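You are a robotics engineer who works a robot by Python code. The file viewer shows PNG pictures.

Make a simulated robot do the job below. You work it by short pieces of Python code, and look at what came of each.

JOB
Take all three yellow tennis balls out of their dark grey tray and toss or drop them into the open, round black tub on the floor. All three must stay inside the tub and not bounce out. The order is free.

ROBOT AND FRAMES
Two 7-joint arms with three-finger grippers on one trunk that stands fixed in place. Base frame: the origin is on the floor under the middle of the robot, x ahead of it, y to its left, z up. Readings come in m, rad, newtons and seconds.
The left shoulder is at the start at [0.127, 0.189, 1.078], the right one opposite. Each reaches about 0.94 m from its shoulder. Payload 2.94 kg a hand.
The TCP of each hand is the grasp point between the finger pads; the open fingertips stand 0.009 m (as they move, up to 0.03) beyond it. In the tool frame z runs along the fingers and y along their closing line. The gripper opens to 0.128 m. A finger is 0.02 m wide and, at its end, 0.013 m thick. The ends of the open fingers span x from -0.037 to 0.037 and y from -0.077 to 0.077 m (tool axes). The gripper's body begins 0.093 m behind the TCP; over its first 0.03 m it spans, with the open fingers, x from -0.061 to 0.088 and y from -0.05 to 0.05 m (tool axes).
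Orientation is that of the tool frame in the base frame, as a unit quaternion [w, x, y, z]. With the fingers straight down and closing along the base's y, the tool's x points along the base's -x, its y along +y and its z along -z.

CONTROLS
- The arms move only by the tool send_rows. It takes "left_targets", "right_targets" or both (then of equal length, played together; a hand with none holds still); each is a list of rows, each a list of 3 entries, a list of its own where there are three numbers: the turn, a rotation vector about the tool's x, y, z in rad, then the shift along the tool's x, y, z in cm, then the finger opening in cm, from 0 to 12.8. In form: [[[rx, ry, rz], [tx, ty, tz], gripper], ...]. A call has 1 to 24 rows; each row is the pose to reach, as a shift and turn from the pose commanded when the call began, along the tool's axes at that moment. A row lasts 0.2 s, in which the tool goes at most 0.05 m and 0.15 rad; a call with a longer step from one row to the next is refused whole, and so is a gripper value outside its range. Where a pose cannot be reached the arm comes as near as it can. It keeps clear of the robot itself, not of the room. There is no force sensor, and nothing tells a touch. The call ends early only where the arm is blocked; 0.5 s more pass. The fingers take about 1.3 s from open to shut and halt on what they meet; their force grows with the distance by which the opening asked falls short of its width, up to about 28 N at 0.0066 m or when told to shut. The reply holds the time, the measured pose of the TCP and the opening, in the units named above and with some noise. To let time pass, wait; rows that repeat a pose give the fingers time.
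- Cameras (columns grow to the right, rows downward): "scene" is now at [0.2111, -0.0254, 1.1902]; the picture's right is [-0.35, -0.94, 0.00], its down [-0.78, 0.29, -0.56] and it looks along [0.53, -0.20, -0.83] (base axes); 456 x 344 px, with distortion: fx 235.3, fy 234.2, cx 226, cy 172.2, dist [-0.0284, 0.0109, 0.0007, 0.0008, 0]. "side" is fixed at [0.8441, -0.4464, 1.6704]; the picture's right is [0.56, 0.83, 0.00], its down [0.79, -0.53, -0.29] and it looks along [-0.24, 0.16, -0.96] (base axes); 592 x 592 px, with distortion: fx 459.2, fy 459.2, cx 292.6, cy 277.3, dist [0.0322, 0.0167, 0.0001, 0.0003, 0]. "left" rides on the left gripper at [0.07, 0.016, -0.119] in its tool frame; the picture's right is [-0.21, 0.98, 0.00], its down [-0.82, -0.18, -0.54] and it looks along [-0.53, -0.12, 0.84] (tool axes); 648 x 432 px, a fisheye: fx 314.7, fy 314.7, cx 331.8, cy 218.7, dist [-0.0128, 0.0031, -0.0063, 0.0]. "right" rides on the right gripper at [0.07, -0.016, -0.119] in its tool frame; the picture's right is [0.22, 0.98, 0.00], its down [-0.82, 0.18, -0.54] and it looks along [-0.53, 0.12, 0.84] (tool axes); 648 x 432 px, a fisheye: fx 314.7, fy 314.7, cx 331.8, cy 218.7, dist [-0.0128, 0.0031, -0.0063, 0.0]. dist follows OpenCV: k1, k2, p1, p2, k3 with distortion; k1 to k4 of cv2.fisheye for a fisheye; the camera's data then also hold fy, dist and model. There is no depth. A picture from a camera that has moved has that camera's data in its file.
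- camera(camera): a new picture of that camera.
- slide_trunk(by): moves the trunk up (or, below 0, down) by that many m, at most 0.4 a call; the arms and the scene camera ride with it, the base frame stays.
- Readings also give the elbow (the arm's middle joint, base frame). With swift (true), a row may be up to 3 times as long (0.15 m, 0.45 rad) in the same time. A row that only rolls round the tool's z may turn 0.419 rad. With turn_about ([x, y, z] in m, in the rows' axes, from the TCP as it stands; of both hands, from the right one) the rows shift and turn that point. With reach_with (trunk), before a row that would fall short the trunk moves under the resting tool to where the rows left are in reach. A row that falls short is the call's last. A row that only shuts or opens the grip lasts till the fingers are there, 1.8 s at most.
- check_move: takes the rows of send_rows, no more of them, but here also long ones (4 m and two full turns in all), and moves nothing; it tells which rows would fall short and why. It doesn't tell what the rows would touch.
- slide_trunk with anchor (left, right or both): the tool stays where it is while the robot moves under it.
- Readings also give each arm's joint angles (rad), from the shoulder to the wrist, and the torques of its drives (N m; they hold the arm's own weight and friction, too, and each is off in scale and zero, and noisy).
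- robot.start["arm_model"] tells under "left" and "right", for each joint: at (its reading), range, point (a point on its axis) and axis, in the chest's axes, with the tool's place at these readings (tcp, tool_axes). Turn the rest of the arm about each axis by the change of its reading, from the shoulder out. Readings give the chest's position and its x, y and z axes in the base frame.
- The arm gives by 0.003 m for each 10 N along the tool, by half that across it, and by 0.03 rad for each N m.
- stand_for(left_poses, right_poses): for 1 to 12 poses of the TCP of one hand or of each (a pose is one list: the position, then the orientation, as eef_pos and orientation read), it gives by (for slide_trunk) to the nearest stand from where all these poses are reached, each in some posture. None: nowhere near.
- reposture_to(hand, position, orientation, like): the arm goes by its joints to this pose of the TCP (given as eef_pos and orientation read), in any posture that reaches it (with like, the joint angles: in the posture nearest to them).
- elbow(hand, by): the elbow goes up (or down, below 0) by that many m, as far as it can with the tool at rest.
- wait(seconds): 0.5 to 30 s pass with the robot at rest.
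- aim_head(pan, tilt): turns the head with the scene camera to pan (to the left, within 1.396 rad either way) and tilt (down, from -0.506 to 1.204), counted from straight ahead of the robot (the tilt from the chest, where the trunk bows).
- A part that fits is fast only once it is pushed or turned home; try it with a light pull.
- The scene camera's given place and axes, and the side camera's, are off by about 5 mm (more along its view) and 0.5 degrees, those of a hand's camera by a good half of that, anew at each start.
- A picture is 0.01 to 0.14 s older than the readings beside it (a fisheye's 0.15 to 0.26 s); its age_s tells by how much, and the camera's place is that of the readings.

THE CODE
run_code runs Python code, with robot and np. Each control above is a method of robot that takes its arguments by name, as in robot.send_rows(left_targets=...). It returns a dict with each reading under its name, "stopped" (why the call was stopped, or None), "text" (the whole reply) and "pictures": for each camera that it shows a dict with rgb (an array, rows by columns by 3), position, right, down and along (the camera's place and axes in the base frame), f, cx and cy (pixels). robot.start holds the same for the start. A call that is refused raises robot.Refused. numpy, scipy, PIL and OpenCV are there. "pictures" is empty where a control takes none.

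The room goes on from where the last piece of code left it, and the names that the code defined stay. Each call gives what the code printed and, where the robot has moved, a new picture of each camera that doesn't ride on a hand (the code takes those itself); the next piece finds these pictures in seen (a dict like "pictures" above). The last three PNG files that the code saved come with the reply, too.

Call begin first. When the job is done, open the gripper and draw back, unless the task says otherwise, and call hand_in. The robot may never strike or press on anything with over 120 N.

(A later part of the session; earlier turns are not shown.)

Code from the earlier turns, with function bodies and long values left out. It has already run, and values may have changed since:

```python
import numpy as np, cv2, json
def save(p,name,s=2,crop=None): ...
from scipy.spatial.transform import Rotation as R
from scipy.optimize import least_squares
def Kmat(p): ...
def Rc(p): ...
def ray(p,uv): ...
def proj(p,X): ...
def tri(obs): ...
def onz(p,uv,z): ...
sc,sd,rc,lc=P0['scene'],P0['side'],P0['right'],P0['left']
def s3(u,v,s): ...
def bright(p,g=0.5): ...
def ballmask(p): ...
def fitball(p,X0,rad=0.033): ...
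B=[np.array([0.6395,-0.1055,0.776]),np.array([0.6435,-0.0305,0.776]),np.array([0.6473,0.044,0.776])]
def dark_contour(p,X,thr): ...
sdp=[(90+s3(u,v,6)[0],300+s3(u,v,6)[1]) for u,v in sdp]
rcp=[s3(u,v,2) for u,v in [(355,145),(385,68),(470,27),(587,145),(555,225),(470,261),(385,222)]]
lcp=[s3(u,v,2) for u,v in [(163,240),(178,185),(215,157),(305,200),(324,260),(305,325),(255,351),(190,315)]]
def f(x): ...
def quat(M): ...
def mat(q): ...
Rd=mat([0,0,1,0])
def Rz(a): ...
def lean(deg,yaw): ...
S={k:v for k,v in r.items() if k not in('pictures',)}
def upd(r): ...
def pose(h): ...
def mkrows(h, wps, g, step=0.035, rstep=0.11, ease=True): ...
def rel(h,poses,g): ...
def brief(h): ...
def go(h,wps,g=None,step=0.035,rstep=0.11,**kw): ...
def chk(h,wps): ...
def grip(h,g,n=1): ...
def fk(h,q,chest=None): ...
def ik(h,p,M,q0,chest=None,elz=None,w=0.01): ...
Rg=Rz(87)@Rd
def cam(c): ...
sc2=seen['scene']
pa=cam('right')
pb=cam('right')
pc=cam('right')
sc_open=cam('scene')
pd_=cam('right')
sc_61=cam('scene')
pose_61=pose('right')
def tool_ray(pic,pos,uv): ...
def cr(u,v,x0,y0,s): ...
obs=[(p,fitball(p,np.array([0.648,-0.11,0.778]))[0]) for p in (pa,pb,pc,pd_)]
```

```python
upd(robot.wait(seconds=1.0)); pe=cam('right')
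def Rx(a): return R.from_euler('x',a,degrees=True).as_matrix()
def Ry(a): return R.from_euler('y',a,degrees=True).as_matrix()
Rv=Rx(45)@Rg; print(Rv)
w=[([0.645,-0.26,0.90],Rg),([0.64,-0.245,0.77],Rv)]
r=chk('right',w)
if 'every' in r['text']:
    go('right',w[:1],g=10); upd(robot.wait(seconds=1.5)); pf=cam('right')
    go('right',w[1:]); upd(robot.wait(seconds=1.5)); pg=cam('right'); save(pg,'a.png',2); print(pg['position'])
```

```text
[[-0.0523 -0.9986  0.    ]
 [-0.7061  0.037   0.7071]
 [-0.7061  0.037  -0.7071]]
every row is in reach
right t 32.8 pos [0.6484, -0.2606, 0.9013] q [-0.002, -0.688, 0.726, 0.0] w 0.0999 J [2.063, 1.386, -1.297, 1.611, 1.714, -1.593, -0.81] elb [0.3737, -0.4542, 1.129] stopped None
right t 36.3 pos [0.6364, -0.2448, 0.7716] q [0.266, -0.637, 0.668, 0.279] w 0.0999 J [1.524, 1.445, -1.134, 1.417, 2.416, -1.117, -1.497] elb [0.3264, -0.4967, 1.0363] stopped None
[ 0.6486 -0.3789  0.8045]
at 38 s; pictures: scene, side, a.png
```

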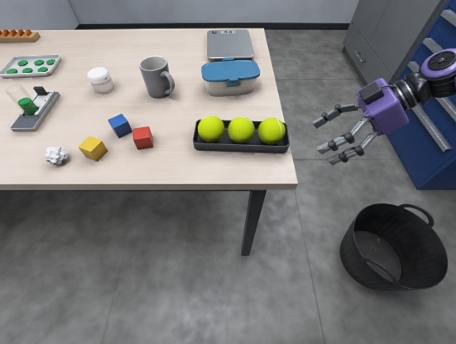

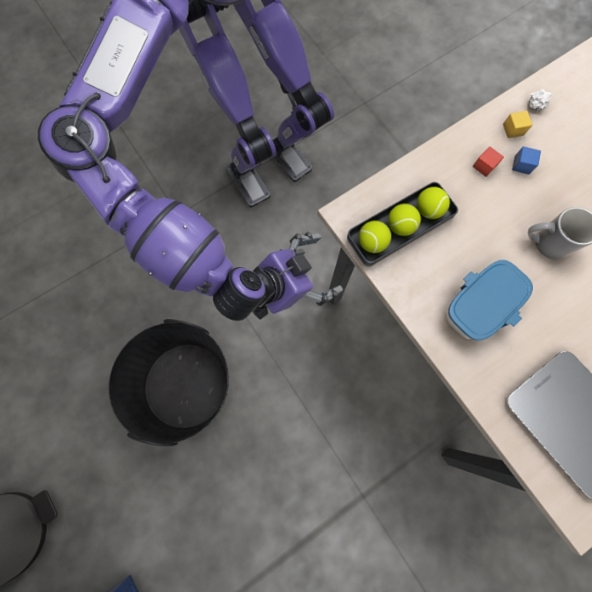

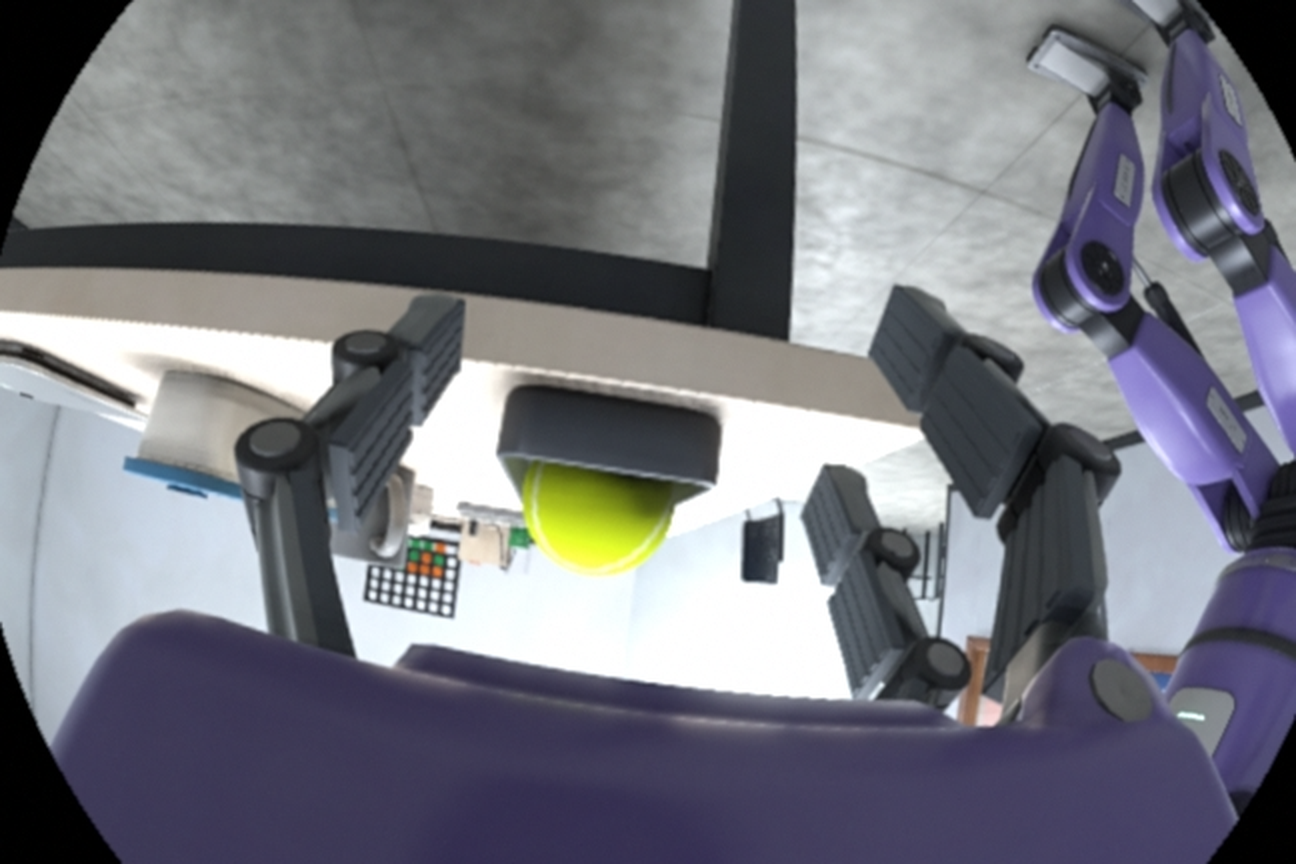

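```python
def ony(p,uv,y):
    d=ray(p,uv); return p['position']+d*(y-p['position'][1])/d[1]
print('table edge',ony(pg,s3(620,378,2),-0.160))
print('tray bottom',ony(pg,s3(615,395,2),-0.147),'rim',ony(pg,s3(607,469,2),-0.152))
print('rim L,R',ony(pg,s3(499,452,2),-0.14),ony(pg,s3(717,484,2),-0.143))
uv,a,n=fitball(pg,np.array([0.648,-0.11,0.776])); print('ball',uv,ony(pg,uv,-0.110),np.sin(a)*np.linalg.norm(ony(pg,uv,-0.110)-pg['position']))
obs=[(p,fitball(p,np.array([0.648,-0.11,0.777]))[0]) for p in (pe,pf,pg)]
print(tri(obs))
for i in range(3):
    uv,a,n=fitball(pe,np.array([0.648+0.004*i,-0.11+0.074*i,0.777])); print(i,onz(pe,uv,0.777),np.sin(a)*np.linalg.norm(onz(pe,uv,0.777)-pe['position']))
save(bright(pg,0.7),'a.png',8,(240,175,370,295))
```

```text
table edge [ 0.6466 -0.16    0.7365]
tray bottom [ 0.6475 -0.147   0.7395] rim [ 0.6466 -0.152   0.769 ]
rim L,R [ 0.6889 -0.14    0.7666] [ 0.6039 -0.143   0.7676]
ball [298.4005 247.6868] [ 0.6488 -0.11    0.7746] 0.03224998672708673
(array([ 0.6485, -0.1075,  0.7752]), [0.0013, 0.0018, 0.0009])
0 [ 0.6485 -0.1094  0.777 ] 0.03356264310252265
1 [ 0.6525 -0.0353  0.777 ] 0.03383897354968341
2 [0.6566 0.0365 0.777 ] 0.0333575414033502
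at 38 s; pictures: a.png
```

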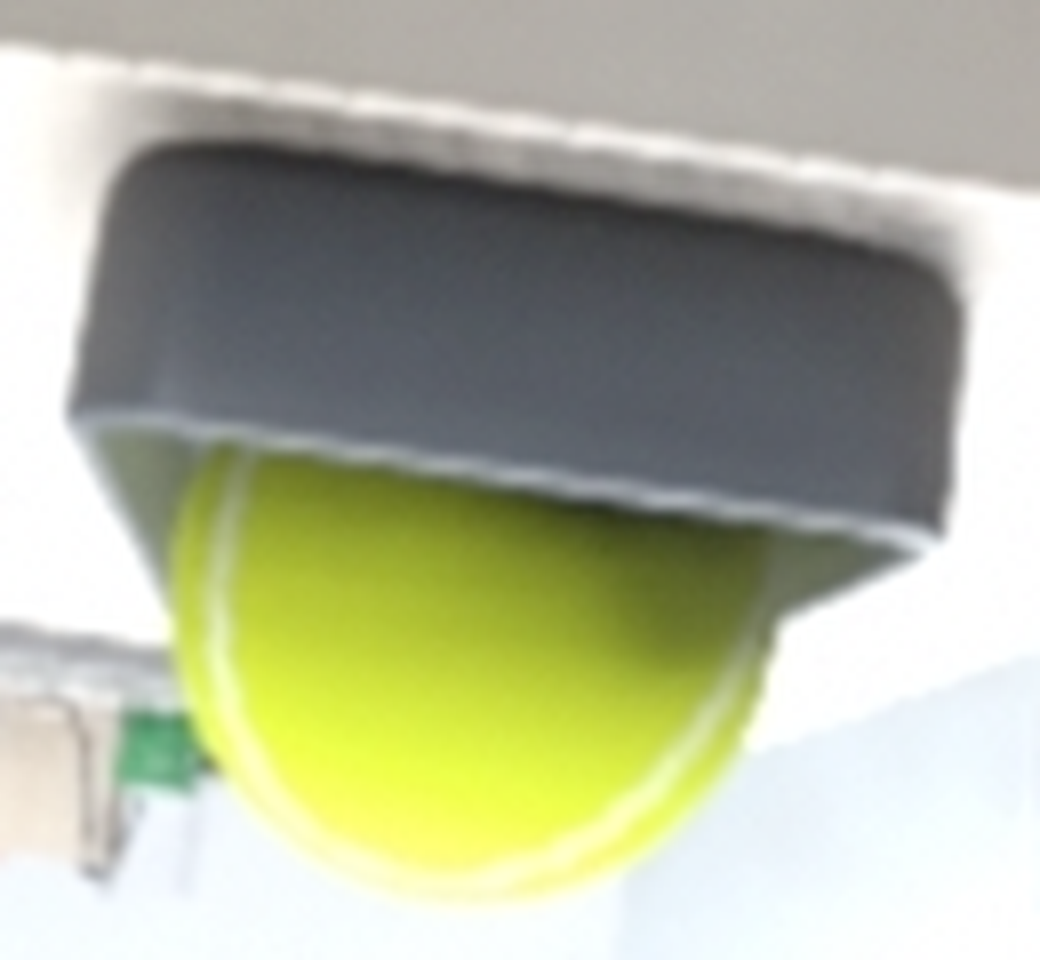

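```python
Rt=lean(30,115); print(Rt)
w=[([0.60,-0.36,0.82],Rx(20)@Rg),([0.50,-0.58,0.78],Rt)]
r=chk('right',w)
if 'every' in r['text']:
    go('right',w)
    r=upd(robot.slide_trunk(by=-0.12)); print(r['text'])
```

```text
[[ 0.3402 -0.885   0.3179]
 [-0.8062 -0.4485 -0.386 ]
 [ 0.4841 -0.125  -0.866 ]]
every row is in reach
right t 40.9 pos [0.4974, -0.581, 0.779] q [0.079, 0.816, -0.516, 0.247] w 0.0999 J [1.443, 2.093, -1.403, 2.016, 1.063, -0.815, -1.283] elb [0.1513, -0.5317, 1.1849] stopped None
t: 43.0
left_eef_pos: [0.3149, 0.469, 0.8593]
left_orientation: [-0.038, -0.259, 0.965, 0.01]
left_gripper_width: 0.1281
left_joint angles: [2.566, 2.557, -1.426, 2.241, -1.227, 1.986, -2.337]
left_joint torques: [-0.73, -6.09, 9.86, -2.37, -0.17, 0.15, 0.0]
left_elbow: [0.0268, 0.5243, 0.9765]
right_eef_pos: [0.4977, -0.5815, 0.6613]
right_orientation: [0.078, 0.814, -0.519, 0.248]
right_gripper_width: 0.0999
right_joint angles: [0.796, 2.328, -0.906, 2.08, 1.033, -0.524, -1.009]
right_joint torques: [9.04, 17.65, 5.4, -4.78, -0.69, -0.32, -0.12]
right_elbow: [0.221, -0.4879, 1.1335]
trunk travel left (down, up): [-0.151, 0.396]
chest position: [0.1116, -0.0005, 0.9445]
chest axes: [[0.7375, 0.0002, -0.6754], [0.0, 1.0, 0.0003], [0.6754, -0.0002, 0.7375]]
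head pan, tilt: [0.0, 0.949]
the left hand was carried 0.018 m aside
at 43 s; pictures: scene, side
```

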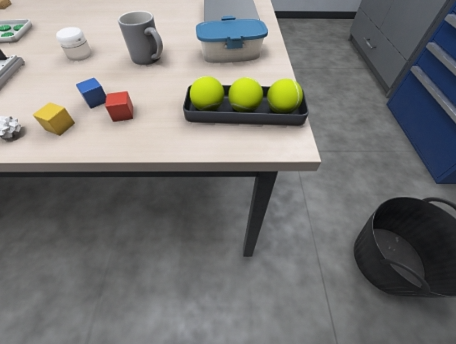

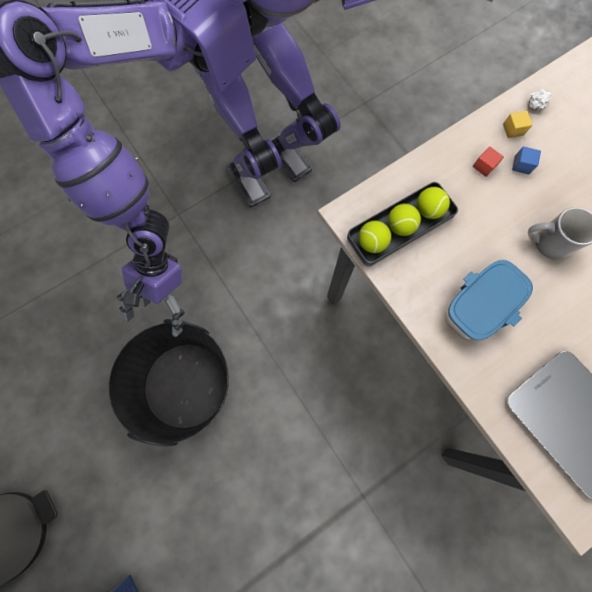

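```python
w=[([0.22,0.48,0.58],Rz(30)@Rd)]
r=chk('left',w)
if 'every' in r['text']: go('left',w)
go('right',[([0.51,-0.63,0.58],Rt)])
r=upd(robot.elbow(hand='right',by=-0.12)); brief('right')
r=upd(robot.slide_trunk(by=-0.12)); print(r['text'])
upd(robot.wait(seconds=1.0)); pt1=cam('right'); save(pt1,'a.png',2)
```

```text
left hand would fall short: row 1 (row 1: joint 2, 6 at its end (1 is at the shoulder); short by 0.291 m and 0.087 rad; another posture of the arm reaches the last pose; with reach_with the robot looks for a place from which the rows are in reach)
right t 44.1 pos [0.5095, -0.6305, 0.5789] q [0.083, 0.816, -0.519, 0.243] w 0.0999 J [0.724, 2.079, -0.894, 1.845, 0.944, -0.517, -1.075] elb [0.2294, -0.5262, 1.0538] stopped None
right t 47.5 pos [0.5102, -0.6313, 0.5775] q [0.083, 0.816, -0.519, 0.243] w 0.0999 J [2.587, 2.135, -2.503, 1.826, 0.894, -0.766, -1.395] elb [0.1648, -0.5513, 0.9891] stopped None
t: 49.6
left_eef_pos: [0.3441, 0.4698, 0.7207]
left_orientation: [-0.079, -0.257, 0.963, 0.021]
left_gripper_width: 0.1281
left_joint angles: [2.597, 2.559, -1.436, 2.244, -1.234, 2.004, -2.332]
left_joint torques: [0.05, -5.0, 9.78, -2.33, -0.1, 0.33, -0.05]
left_elbow: [0.0661, 0.5243, 0.853]
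right_eef_pos: [0.5106, -0.6289, 0.4589]
right_orientation: [0.082, 0.816, -0.519, 0.243]
right_gripper_width: 0.0999
right_joint angles: [1.166, 2.152, -1.299, 1.944, 0.81, -0.499, -0.984]
right_joint torques: [12.78, 19.27, 3.84, -3.97, -0.73, -0.37, -0.23]
right_elbow: [0.2454, -0.5257, 0.9447]
trunk travel left (down, up): [-0.031, 0.516]
chest position: [0.1483, 0.0005, 0.824]
chest axes: [[0.6745, 0.0002, -0.7383], [-0.0001, 1.0, 0.0002], [0.7383, 0.0, 0.6745]]
head pan, tilt: [0.0, 0.949]
the left hand was carried 0.027 m aside
at 51 s; pictures: scene, side, a.png
```

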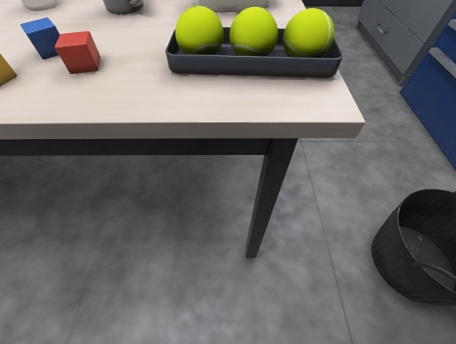

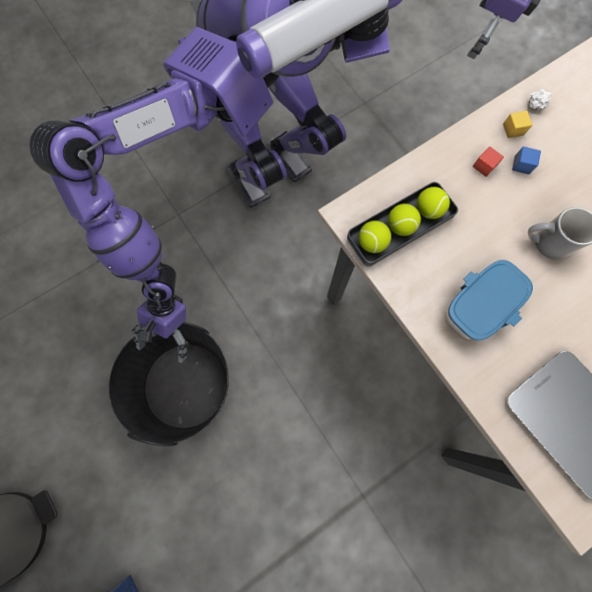

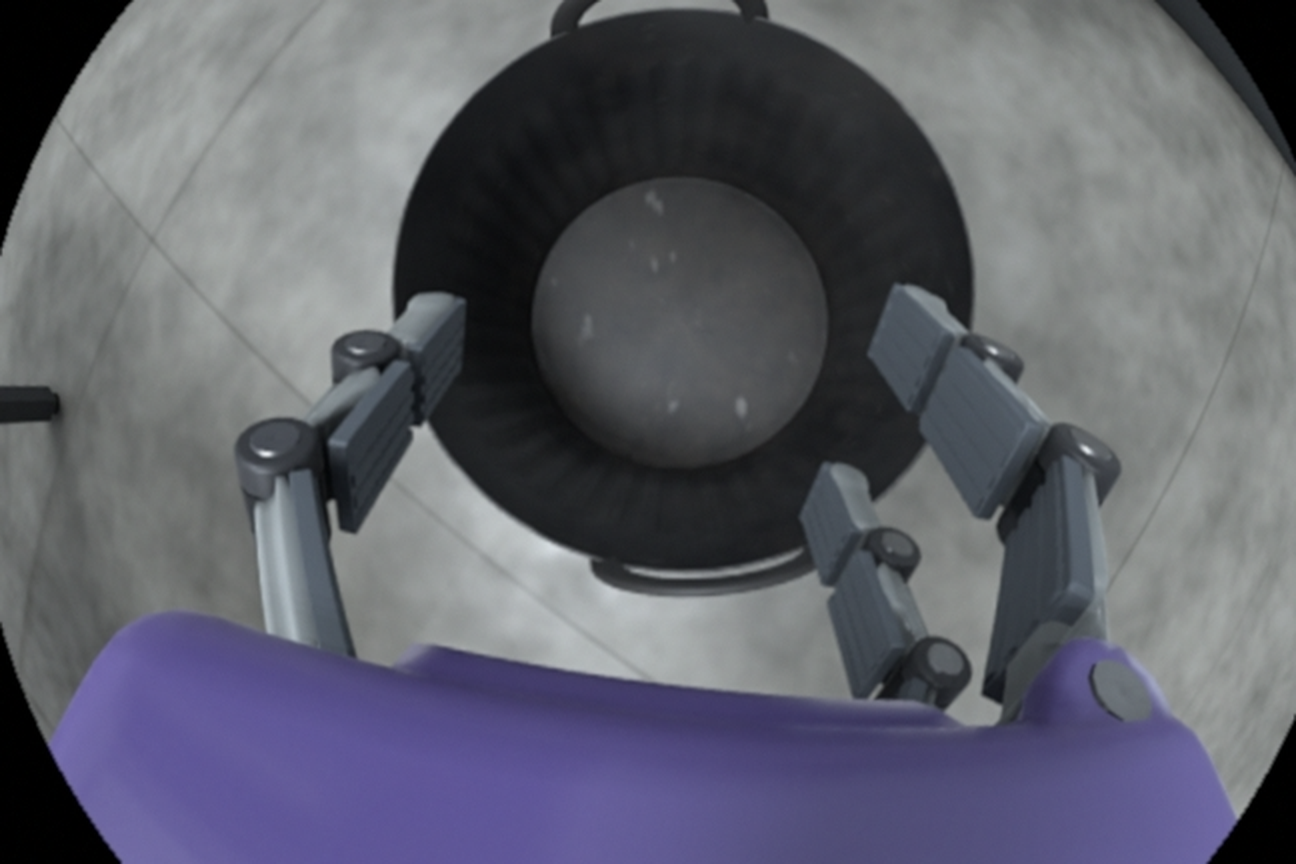

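```python
tp=[s3(u,v,2) for u,v in [(393,280),(415,175),(480,85),(580,28),(680,8),(790,25),(890,90),(955,190),(975,290),(895,478),(780,552),(680,569),(580,550),(480,490)]]
def f(x):
    o=[]
    for p,pts in ((sd,sdp),(rc,rcp),(lc,lcp),(pt1,tp)):
        X=onz(p,np.array(pts),x[2]); o+=list(np.hypot(X[:,0]-x[0],X[:,1]-x[1])-x[3])
    return np.array(o)
s=least_squares(f,[0.545,-0.7,0.23,0.17]); print('rim',s.x,np.abs(s.fun).max()); TUB=s.x
X=onz(pt1,np.array([s3(u,v,2) for u,v in [(532,320),(575,220),(680,177),(785,220),(828,322),(785,425),(680,468),(575,425)]]),0.005)
print('bottom',least_squares(lambda x:np.hypot(X[:,0]-x[0],X[:,1]-x[1])-x[2],[0.5,-0.7,0.14]).x)
print('near handle ends',onz(pt1,s3(600,570,2),0.245),onz(pt1,s3(815,560,2),0.245))
print('far handle top',tri([(sc,cr(530,137,280,140,8)),(rc,s3(368,225,2))]))
for deg in (20,25,30,35):
    for z in (0.22,0.18,0.14):
        print(deg,z,end=' ');chk('right',[([0.545,-0.695,z],lean(deg,125))])
```

```text
rim [ 0.552  -0.7002  0.2506  0.1764] 0.007833467865196508
bottom [ 0.5556 -0.7037  0.1427]
near handle ends [ 0.4861 -0.5321  0.245 ] [ 0.3899 -0.6129  0.245 ]
far handle top (array([ 0.6829, -0.8389,  0.2659]), [0.0008, 0.0008])
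20 0.22 every row is in reach
20 0.18 every row is in reach
20 0.14 every row is in reach
25 0.22 every row is in reach
25 0.18 every row is in reach
25 0.14 every row is in reach
30 0.22 every row is in reach
30 0.18 every row is in reach
30 0.14 every row is in reach
35 0.22 every row is in reach
35 0.18 every row is in reach
35 0.14 every row is in reach
at 51 s; pictures: scene, side
```

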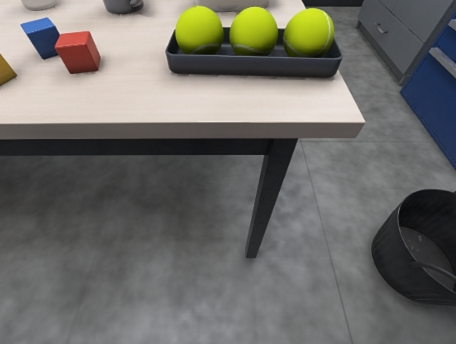

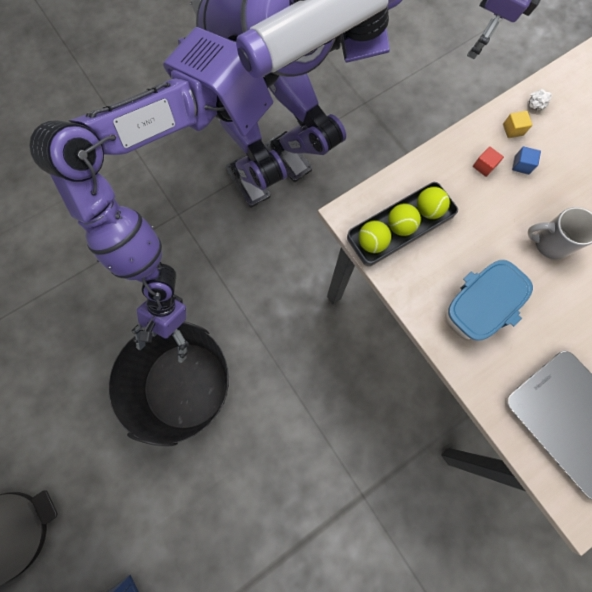

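```python
r=upd(robot.slide_trunk(by=0.24)); print(r['text'])
qlike=np.array([2.063,1.386,-1.297,1.611,1.714,-1.593,-0.81])
go('right',[([0.56,-0.48,0.80],lean(12,100))])
```

```text
t: 54.2
left_eef_pos: [0.3441, 0.4692, 0.9575]
left_orientation: [-0.076, -0.257, 0.963, 0.022]
left_gripper_width: 0.1281
left_joint angles: [1.635, 2.417, -1.098, 2.115, -1.068, 1.539, -2.44]
left_joint torques: [4.43, 9.16, 9.67, -4.28, 0.13, 0.39, -0.15]
left_elbow: [0.0492, 0.5038, 1.2408]
right_eef_pos: [0.5094, -0.6301, 0.6988]
right_orientation: [0.083, 0.815, -0.519, 0.243]
right_gripper_width: 0.0999
right_joint angles: [0.621, 1.92, -0.747, 1.752, 1.021, -0.654, -1.258]
right_joint torques: [12.54, 20.46, 6.57, -3.24, -0.79, 0.01, -0.01]
right_elbow: [0.1883, -0.5416, 1.1356]
trunk travel left (down, up): [-0.271, 0.276]
chest position: [0.078, -0.0012, 1.0704]
chest axes: [[0.8097, -0.0001, -0.5869], [0.0, 1.0, -0.0001], [0.5869, 0.0001, 0.8097]]
head pan, tilt: [0.0, 0.949]
right t 55.9 pos [0.5614, -0.4792, 0.7982] q [0.019, 0.762, -0.639, 0.105] w 0.0999 J [0.929, 1.785, -0.483, 1.806, 1.466, -1.278, -1.281] elb [0.2173, -0.5431, 1.1066] stopped None
at 56 s; pictures: scene, side
```

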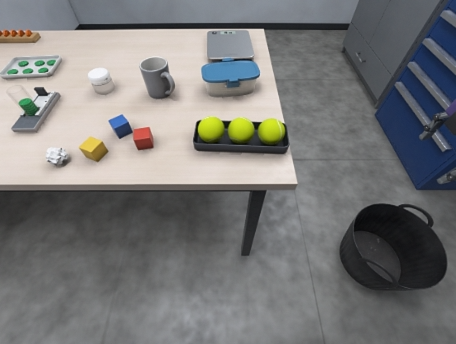

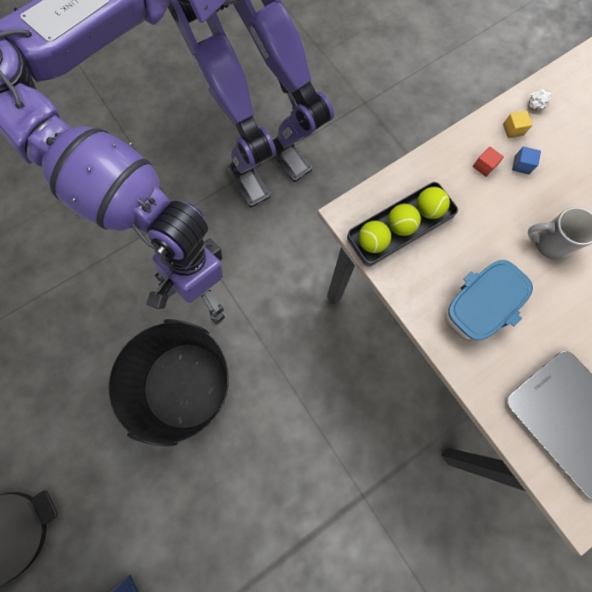

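```python
def ensure_posture():
    J=S['right_joint angles']
    if J[0]<1.2 or J[2]>-0.6:
        p,M=pose('right')
        q,e,pts=ik('right',p,M,qlike,elz=1.09); print('reposture',q,e)
        upd(robot.reposture_to(hand='right',position=p.tolist(),orientation=quat(M),like=q.tolist())); brief('right')
def settle(h,tgt,M,tol=0.001,n=3):
    for i in range(n):
        upd(robot.wait(seconds=0.7)); p,N=pose(h)
        e=np.linalg.norm(p-tgt); a=np.linalg.norm(R.from_matrix(N.T@M).as_rotvec())
        if e<tol and a<0.012: break
        go(h,[(tgt,M)])
    else: upd(robot.wait(seconds=0.7))
    print('settled',pose(h)[0],R.from_matrix(pose(h)[1].T@M).as_rotvec())
go('right',[([0.62,-0.36,0.88],Rg)])
ensure_posture()
tg=np.array([0.6508,-0.1085,0.86])
if go('right',[([0.65,-0.2,0.89],Rg),(tg,Rg)],g=9.0):
    settle('right',tg,Rg)
    p1=cam('right'); save(p1,'a.png',1.5)
    uv,a,n=fitball(p1,np.array([0.648,-0.109,0.775])); X=onz(p1,uv,0.775); print(X,np.sin(a)*np.linalg.norm(X-p1['position']))
```

```text
right t 57.4 pos [0.62, -0.3619, 0.8814] q [-0.002, -0.689, 0.725, 0.002] w 0.0999 J [1.447, 1.424, -0.525, 1.618, 1.508, -1.822, -0.995] elb [0.3202, -0.4972, 1.0391] stopped None
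reposture [ 1.6837  1.5413 -0.907   1.6275  1.6443 -1.6551 -0.9951] 4.402805347259808e-06
right t 58.5 pos [0.6201, -0.362, 0.8812] q [-0.002, -0.689, 0.725, 0.001] w 0.0999 J [1.665, 1.538, -0.862, 1.628, 1.637, -1.676, -0.995] elb [0.3163, -0.5036, 1.0815] stopped None
right t 60.5 pos [0.6485, -0.1065, 0.862] q [-0.002, -0.689, 0.724, 0.001] w 0.0899 J [1.888, 1.016, -0.976, 1.613, 1.494, -1.77, -0.517] elb [0.4457, -0.3676, 1.0367] stopped None
right t 61.6 pos [0.6508, -0.1084, 0.8573] q [-0.002, -0.689, 0.724, 0.002] w 0.0899 J [1.88, 1.018, -0.976, 1.609, 1.489, -1.763, -0.524] elb [0.4474, -0.3673, 1.0357] stopped None
right t 62.8 pos [0.6522, -0.1074, 0.8612] q [0.002, -0.686, 0.728, -0.002] w 0.0899 J [1.883, 1.019, -0.974, 1.614, 1.485, -1.761, -0.513] elb [0.4441, -0.3688, 1.039] stopped None
right t 64.1 pos [0.6513, -0.1107, 0.8584] q [-0.001, -0.688, 0.725, 0.001] w 0.0899 J [1.878, 1.021, -0.974, 1.613, 1.491, -1.763, -0.524] elb [0.446, -0.3704, 1.0344] stopped None
settled [ 0.6513 -0.1106  0.8584] [ 0.0028 -0.0001  0.    ]
[ 0.6484 -0.1076  0.775 ] 0.03379599265500405
at 65 s; pictures: scene, side, a.png
```

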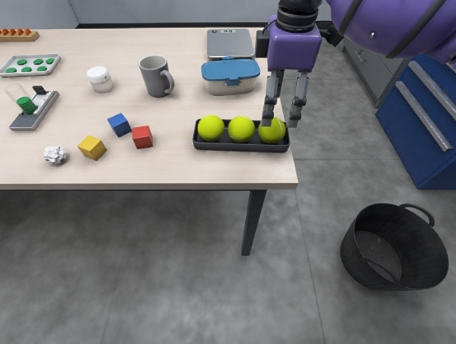

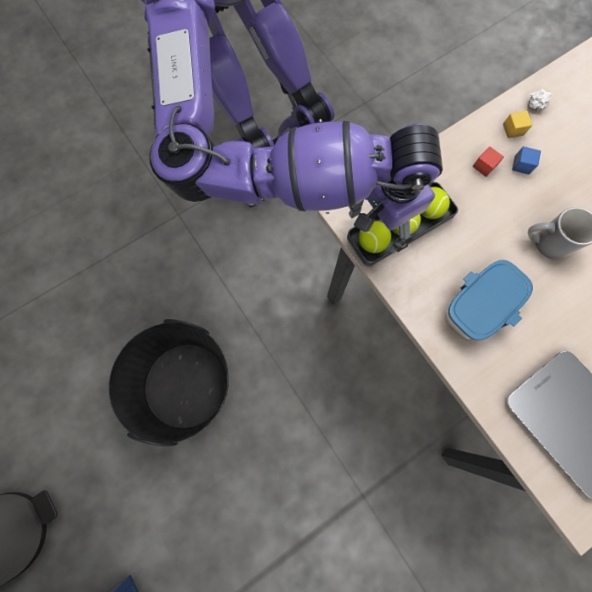

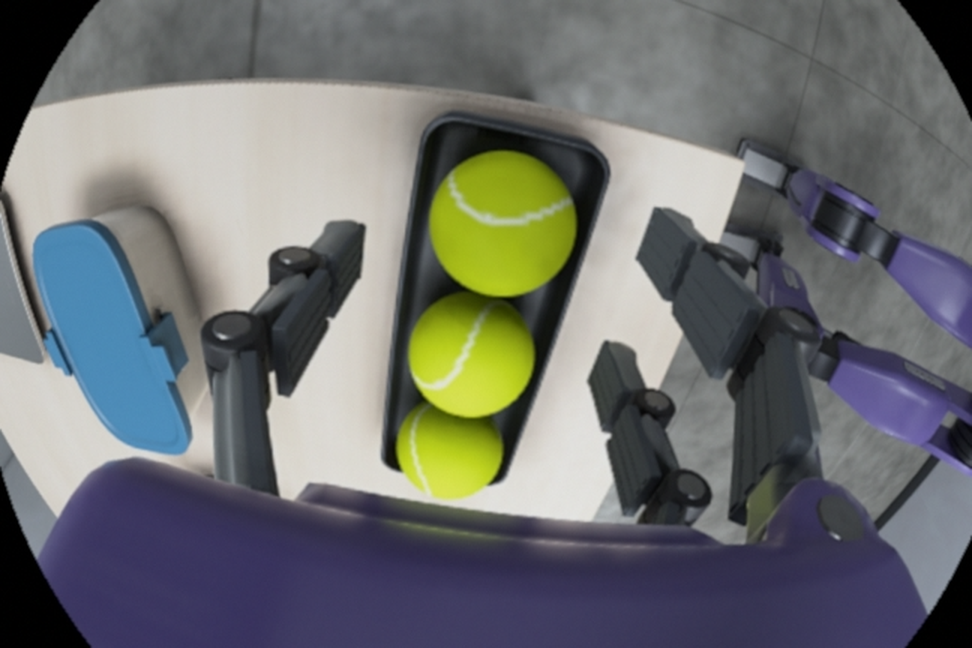

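```python
go('right',[([0.6505,-0.1085,0.808],Rg)],g=8.4,step=0.012)
upd(robot.wait(seconds=0.7)); brief('right')
p,M=pose('right')
go('right',[([p[0]+0.5*(0.6505-p[0]),p[1]+0.5*(-0.1085-p[1]),0.7995],Rg)],step=0.004)
upd(robot.wait(seconds=0.7)); brief('right'); print(S['right_joint torques'])
p1=cam('right'); save(p1,'a.png',2)
s_=cam('scene'); save(bright(s_,0.7),'b.png',9,(200,85,310,165))
```

```text
right t 66.2 pos [0.6505, -0.1088, 0.8086] q [0.0, -0.689, 0.725, 0.0] w 0.084 J [1.805, 1.002, -0.997, 1.618, 1.424, -1.689, -0.529] elb [0.4431, -0.3711, 1.0123] stopped None
right t 66.9 pos [0.6504, -0.1085, 0.8089] q [0.001, -0.689, 0.725, -0.001] w 0.084 J [1.805, 1.002, -0.997, 1.618, 1.424, -1.691, -0.529] elb [0.4431, -0.3711, 1.0123] stopped None
right t 67.9 pos [0.6498, -0.1085, 0.7978] q [0.001, -0.689, 0.725, -0.001] w 0.084 J [1.787, 1.002, -1.0, 1.62, 1.412, -1.676, -0.531] elb [0.4375, -0.3727, 1.0062] stopped None
right t 68.6 pos [0.6498, -0.1083, 0.7981] q [0.001, -0.689, 0.725, -0.001] w 0.084 J [1.787, 1.0, -1.0, 1.62, 1.412, -1.676, -0.529] elb [0.4375, -0.3727, 1.0062] stopped None
[35.0, 7.85, 9.12, 0.6, -0.08, -0.01, -0.03]
at 69 s; pictures: scene, side, a.png, b.png
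```

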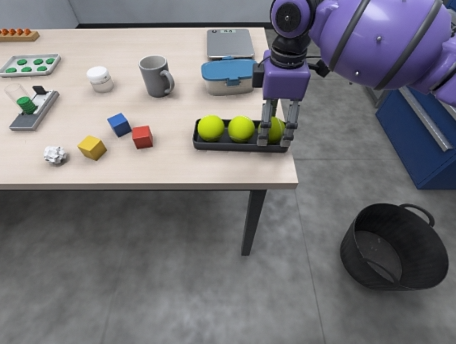

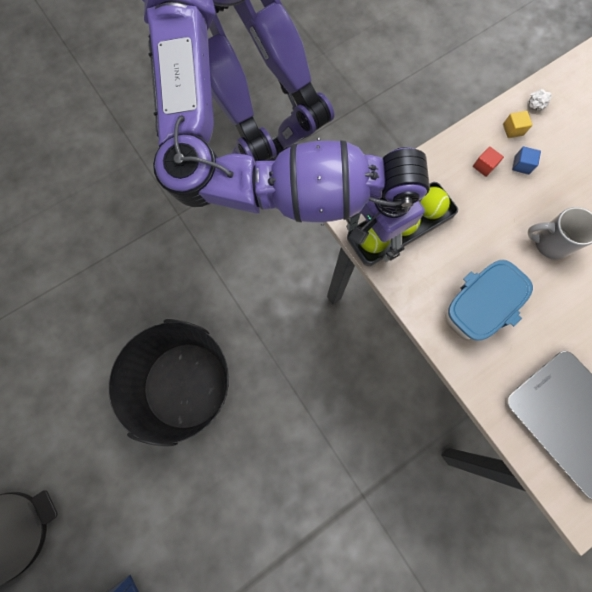

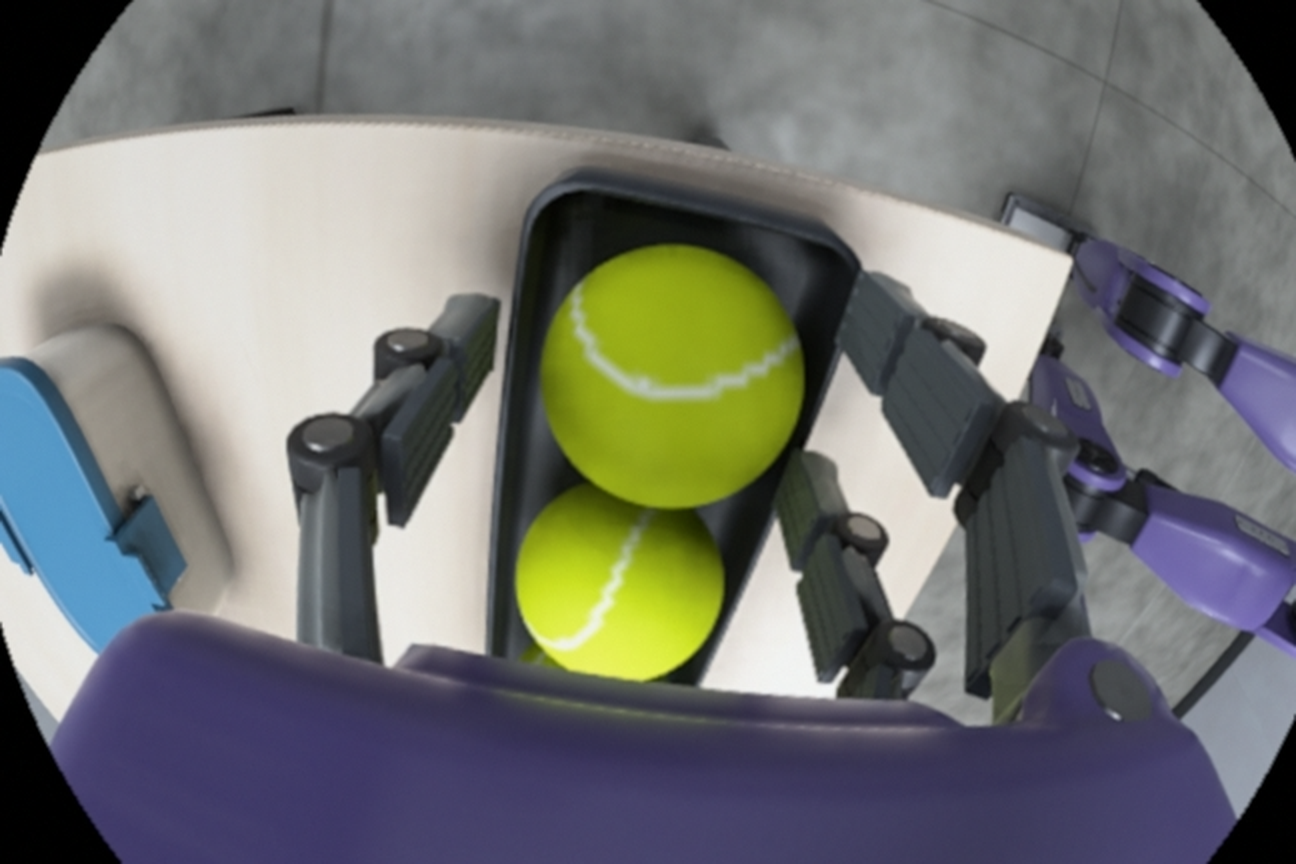

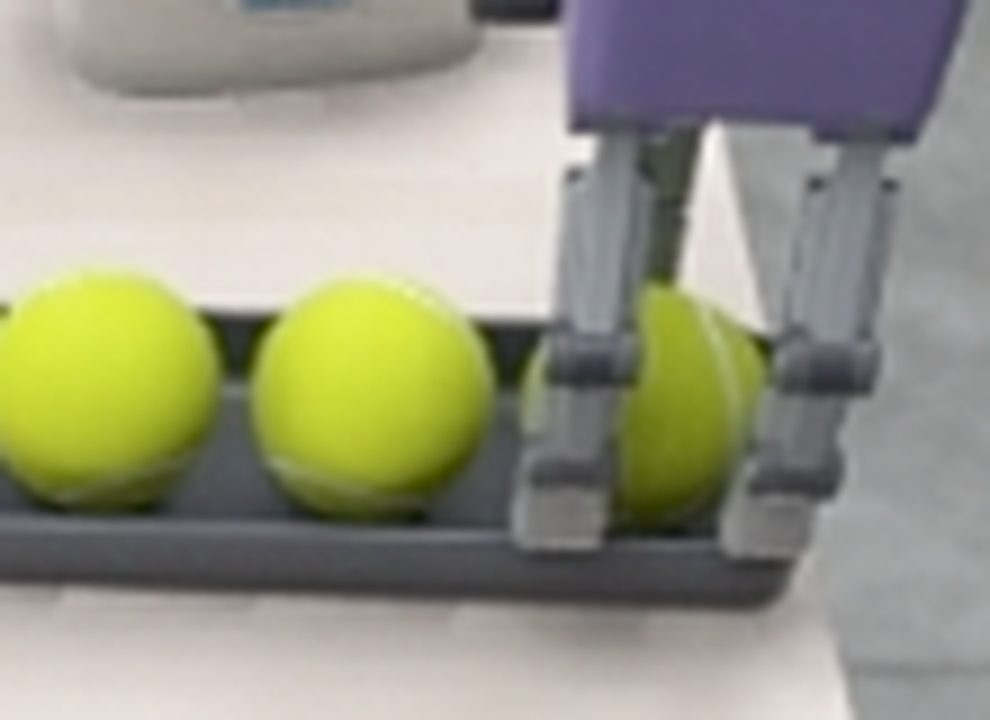

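```python
grip('right',7.2)
grip('right',5.0)
upd(robot.wait(seconds=0.5)); brief('right'); print(S['right_joint torques'])
p1=cam('right')
p,M=pose('right')
if 0.055<S['right_gripper_width']<0.069:
    go('right',[(p+[0,0,0.015],M)],step=0.005)
    upd(robot.wait(seconds=0.7))
p2=cam('right'); save(np.hstack([p1['rgb'][50:370,150:500],p2['rgb'][50:370,150:500]]),'a.png',2)
s_=cam('scene'); save(bright(s_,0.7),'b.png',9,(200,85,310,165))
```

```text
right t 69.4 pos [0.6498, -0.1083, 0.7981] q [0.001, -0.689, 0.725, -0.001] w 0.0719 J [1.787, 1.0, -1.0, 1.62, 1.412, -1.676, -0.529] elb [0.4375, -0.3727, 1.0062] stopped None
right t 70.4 pos [0.6489, -0.1089, 0.7989] q [0.002, -0.689, 0.725, -0.001] w 0.0608 J [1.789, 1.002, -1.0, 1.621, 1.412, -1.676, -0.529] elb [0.4375, -0.3727, 1.0062] stopped None
right t 70.9 pos [0.6489, -0.1089, 0.7989] q [0.002, -0.689, 0.725, -0.001] w 0.0608 J [1.789, 1.002, -1.0, 1.621, 1.412, -1.676, -0.529] elb [0.4375, -0.3727, 1.0062] stopped None
[33.15, 8.1, 8.18, 0.13, 0.2, -0.1, -0.01]
right t 72.2 pos [0.6497, -0.1083, 0.8134] q [0.0, -0.689, 0.725, 0.0] w 0.0608 J [1.808, 1.007, -0.988, 1.623, 1.429, -1.702, -0.527] elb [0.4385, -0.3724, 1.0114] stopped None
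at 73 s; pictures: scene, side, a.png, b.png
```

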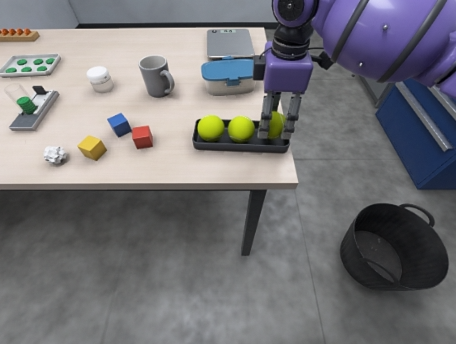

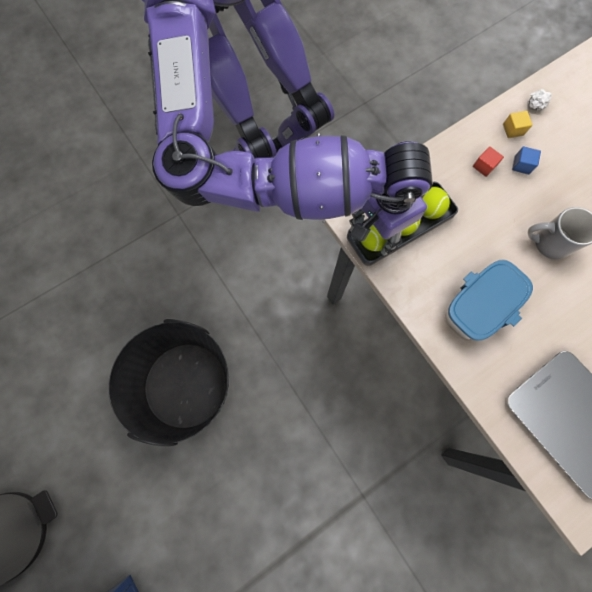

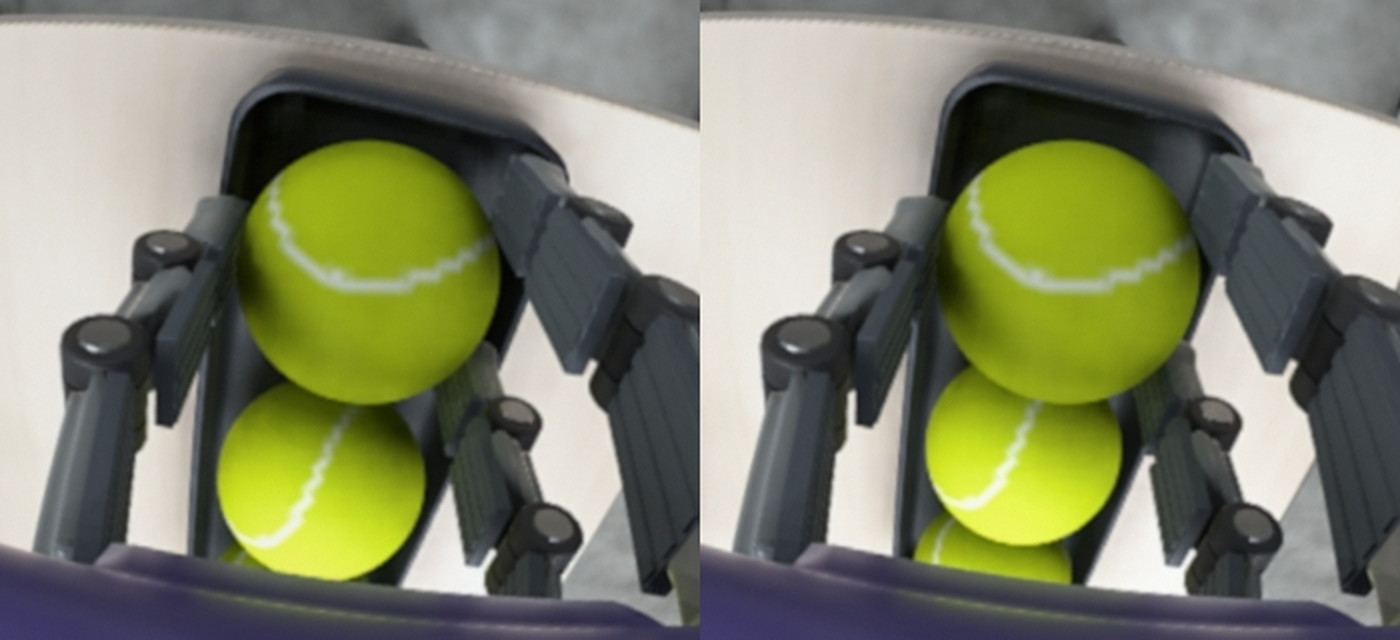

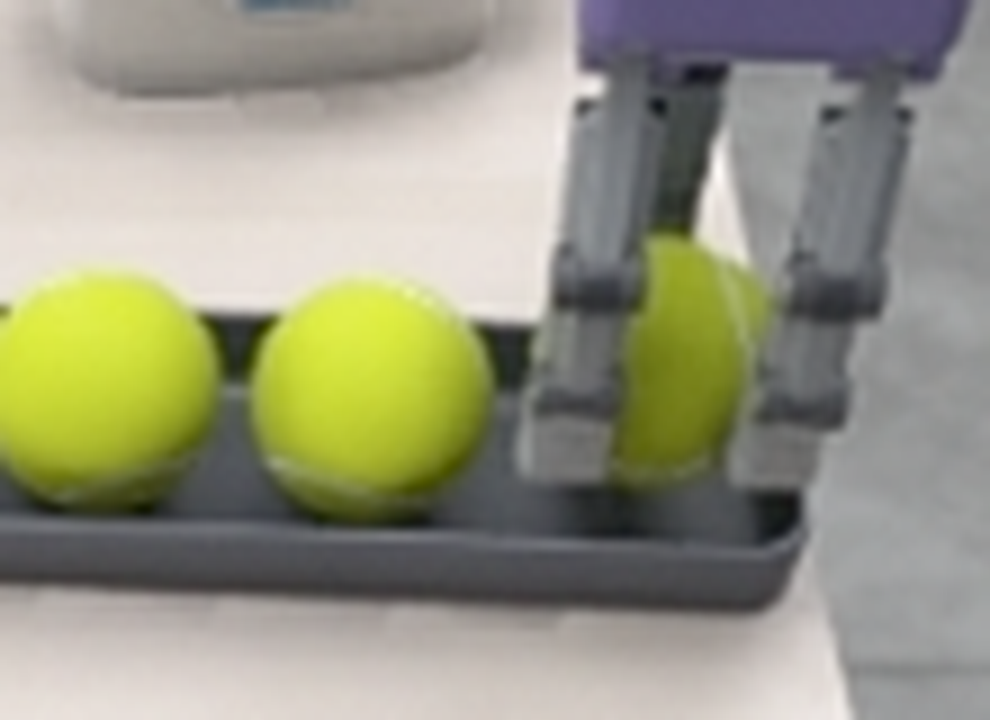

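```python
def inhand(pic=None):
    pic=pic or cam('right'); p,M=pose('right')
    try:
        uv,a,n=fitball(pic,p+M@np.array([0,0.002,0.024]))
        X=pic['position']+ray(pic,uv)*0.0337/np.sin(a); b=M.T@(X-p)
    except Exception as ex:
        print('no ball',ex); return None
    print('ball in tool',b,uv,n,'w',S['right_gripper_width']); return b
inhand()
p,M=pose('right')
go('right',[(p+[0,0,0.06],M)],step=0.02)
upd(robot.wait(seconds=3)); b=inhand()
Rt=lean(20,120)
if b is not None and b[2]<0.028:
    go('right',[([0.62,-0.33,0.88],Rg),([0.53,-0.60,0.76],Rt)],step=0.03)
    upd(robot.wait(seconds=0.5)); p1=cam('right'); inhand(p1); save(p1,'a.png',1.5)
```

```text
ball in tool [ 0.0013 -0.0001  0.0225] [333.2262 185.5952] 310 w 0.0608
right t 73.9 pos [0.6502, -0.1079, 0.8737] q [0.001, -0.689, 0.725, 0.0] w 0.0608 J [1.901, 1.023, -0.963, 1.616, 1.503, -1.785, -0.517] elb [0.4489, -0.3704, 1.041] stopped None
ball in tool [-0.0013  0.0007  0.0253] [332.8115 185.7076] 307 w 0.0608
right t 81.1 pos [0.5277, -0.5996, 0.7628] q [0.062, 0.853, -0.491, 0.165] w 0.0608 J [1.166, 1.997, -1.072, 1.745, 1.478, -0.841, -1.751] elb [0.1875, -0.5382, 1.1619] stopped None
ball in tool [ 0.     -0.0004  0.025 ] [332.9321 184.8793] 387 w 0.0608
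at 82 s; pictures: scene, side, a.png
```

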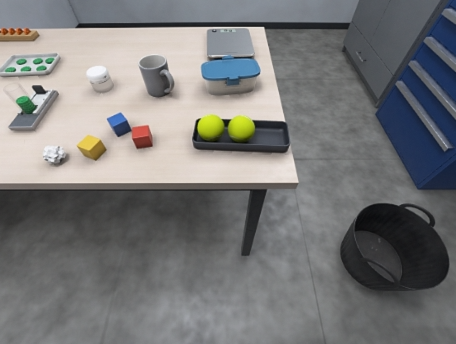

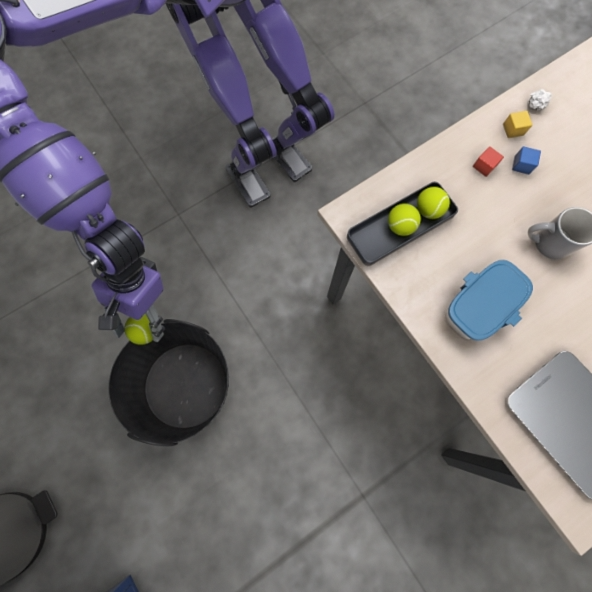

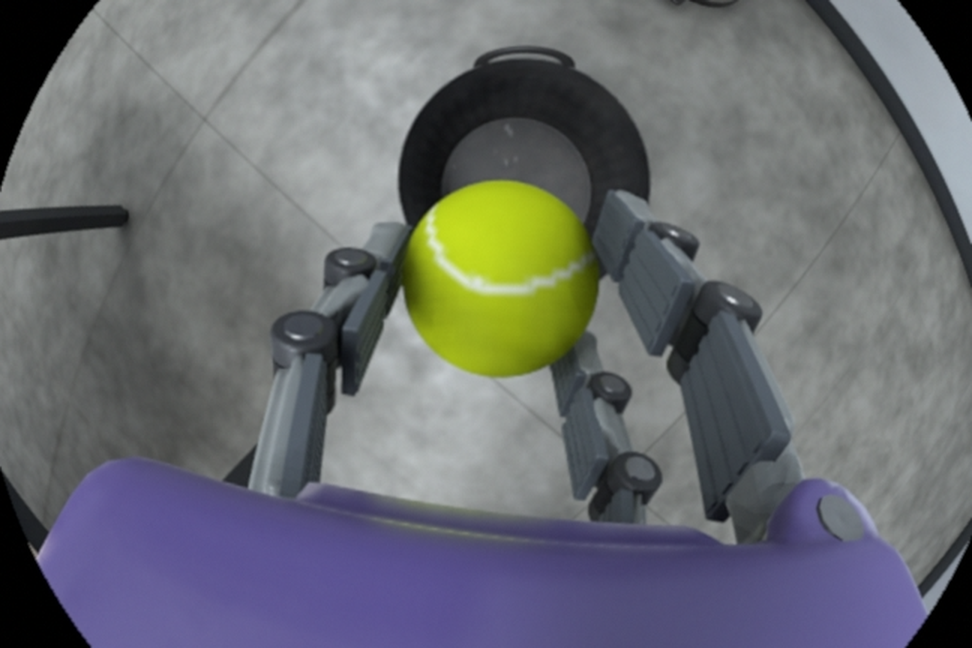

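```python
p,M=pose('left')
w=[([0.29,0.52,0.90],M)]
r=chk('left',w)
if 'every' in r['text']: go('left',w)
go('right',[([0.535,-0.66,0.70],Rt)],step=0.03)
r=upd(robot.slide_trunk(by=-0.24)); print(r['text'])
chk('right',[([0.535,-0.68,0.33],Rt),([0.553,-0.701,0.16],Rt)])
upd(robot.wait(seconds=0.5)); p1=cam('right'); inhand(p1); save(p1,'a.png',1.5)
```

```text
every row is in reach
left t 82.6 pos [0.2885, 0.5209, 0.8998] q [-0.079, -0.257, 0.963, 0.022] w 0.1281 J [1.618, 2.552, -1.351, 2.135, -1.134, 1.354, -2.651] elb [0.0125, 0.4802, 1.2466] stopped None
right t 83.7 pos [0.5364, -0.6614, 0.6998] q [0.061, 0.853, -0.492, 0.162] w 0.0608 J [1.103, 1.854, -1.119, 1.482, 1.546, -0.731, -1.936] elb [0.2105, -0.5444, 1.1096] stopped None
t: 87.2
left_eef_pos: [0.3213, 0.5203, 0.6232]
left_orientation: [-0.158, -0.257, 0.952, 0.043]
left_gripper_width: 0.1281
left_joint angles: [1.826, 2.562, -1.447, 2.152, -1.211, 1.442, -2.613]
left_joint torques: [1.07, 8.32, 9.02, -4.28, -0.08, 0.56, 0.02]
left_elbow: [0.0898, 0.4922, 0.983]
right_eef_pos: [0.5372, -0.6609, 0.4588]
right_orientation: [0.058, 0.854, -0.493, 0.159]
right_gripper_width: 0.0608
right_joint angles: [0.808, 2.122, -0.932, 1.655, 1.724, -0.44, -1.915]
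right_joint torques: [9.23, 21.2, 4.99, -5.55, -0.5, 0.41, -0.06]
right_elbow: [0.274, -0.5223, 0.9324]
trunk travel left (down, up): [-0.026, 0.521]
chest position: [0.1499, -0.0009, 0.8211]
chest axes: [[0.6738, 0.0, -0.7389], [0.0, 1.0, 0.0001], [0.7389, 0.0, 0.6738]]
head pan, tilt: [0.0, 0.949]
the left hand was carried 0.031 m aside
every row is in reach
ball in tool [-0.0014  0.0018  0.0236] [332.9004 186.0392] 385 w 0.0608
at 88 s; pictures: scene, side, a.png
```

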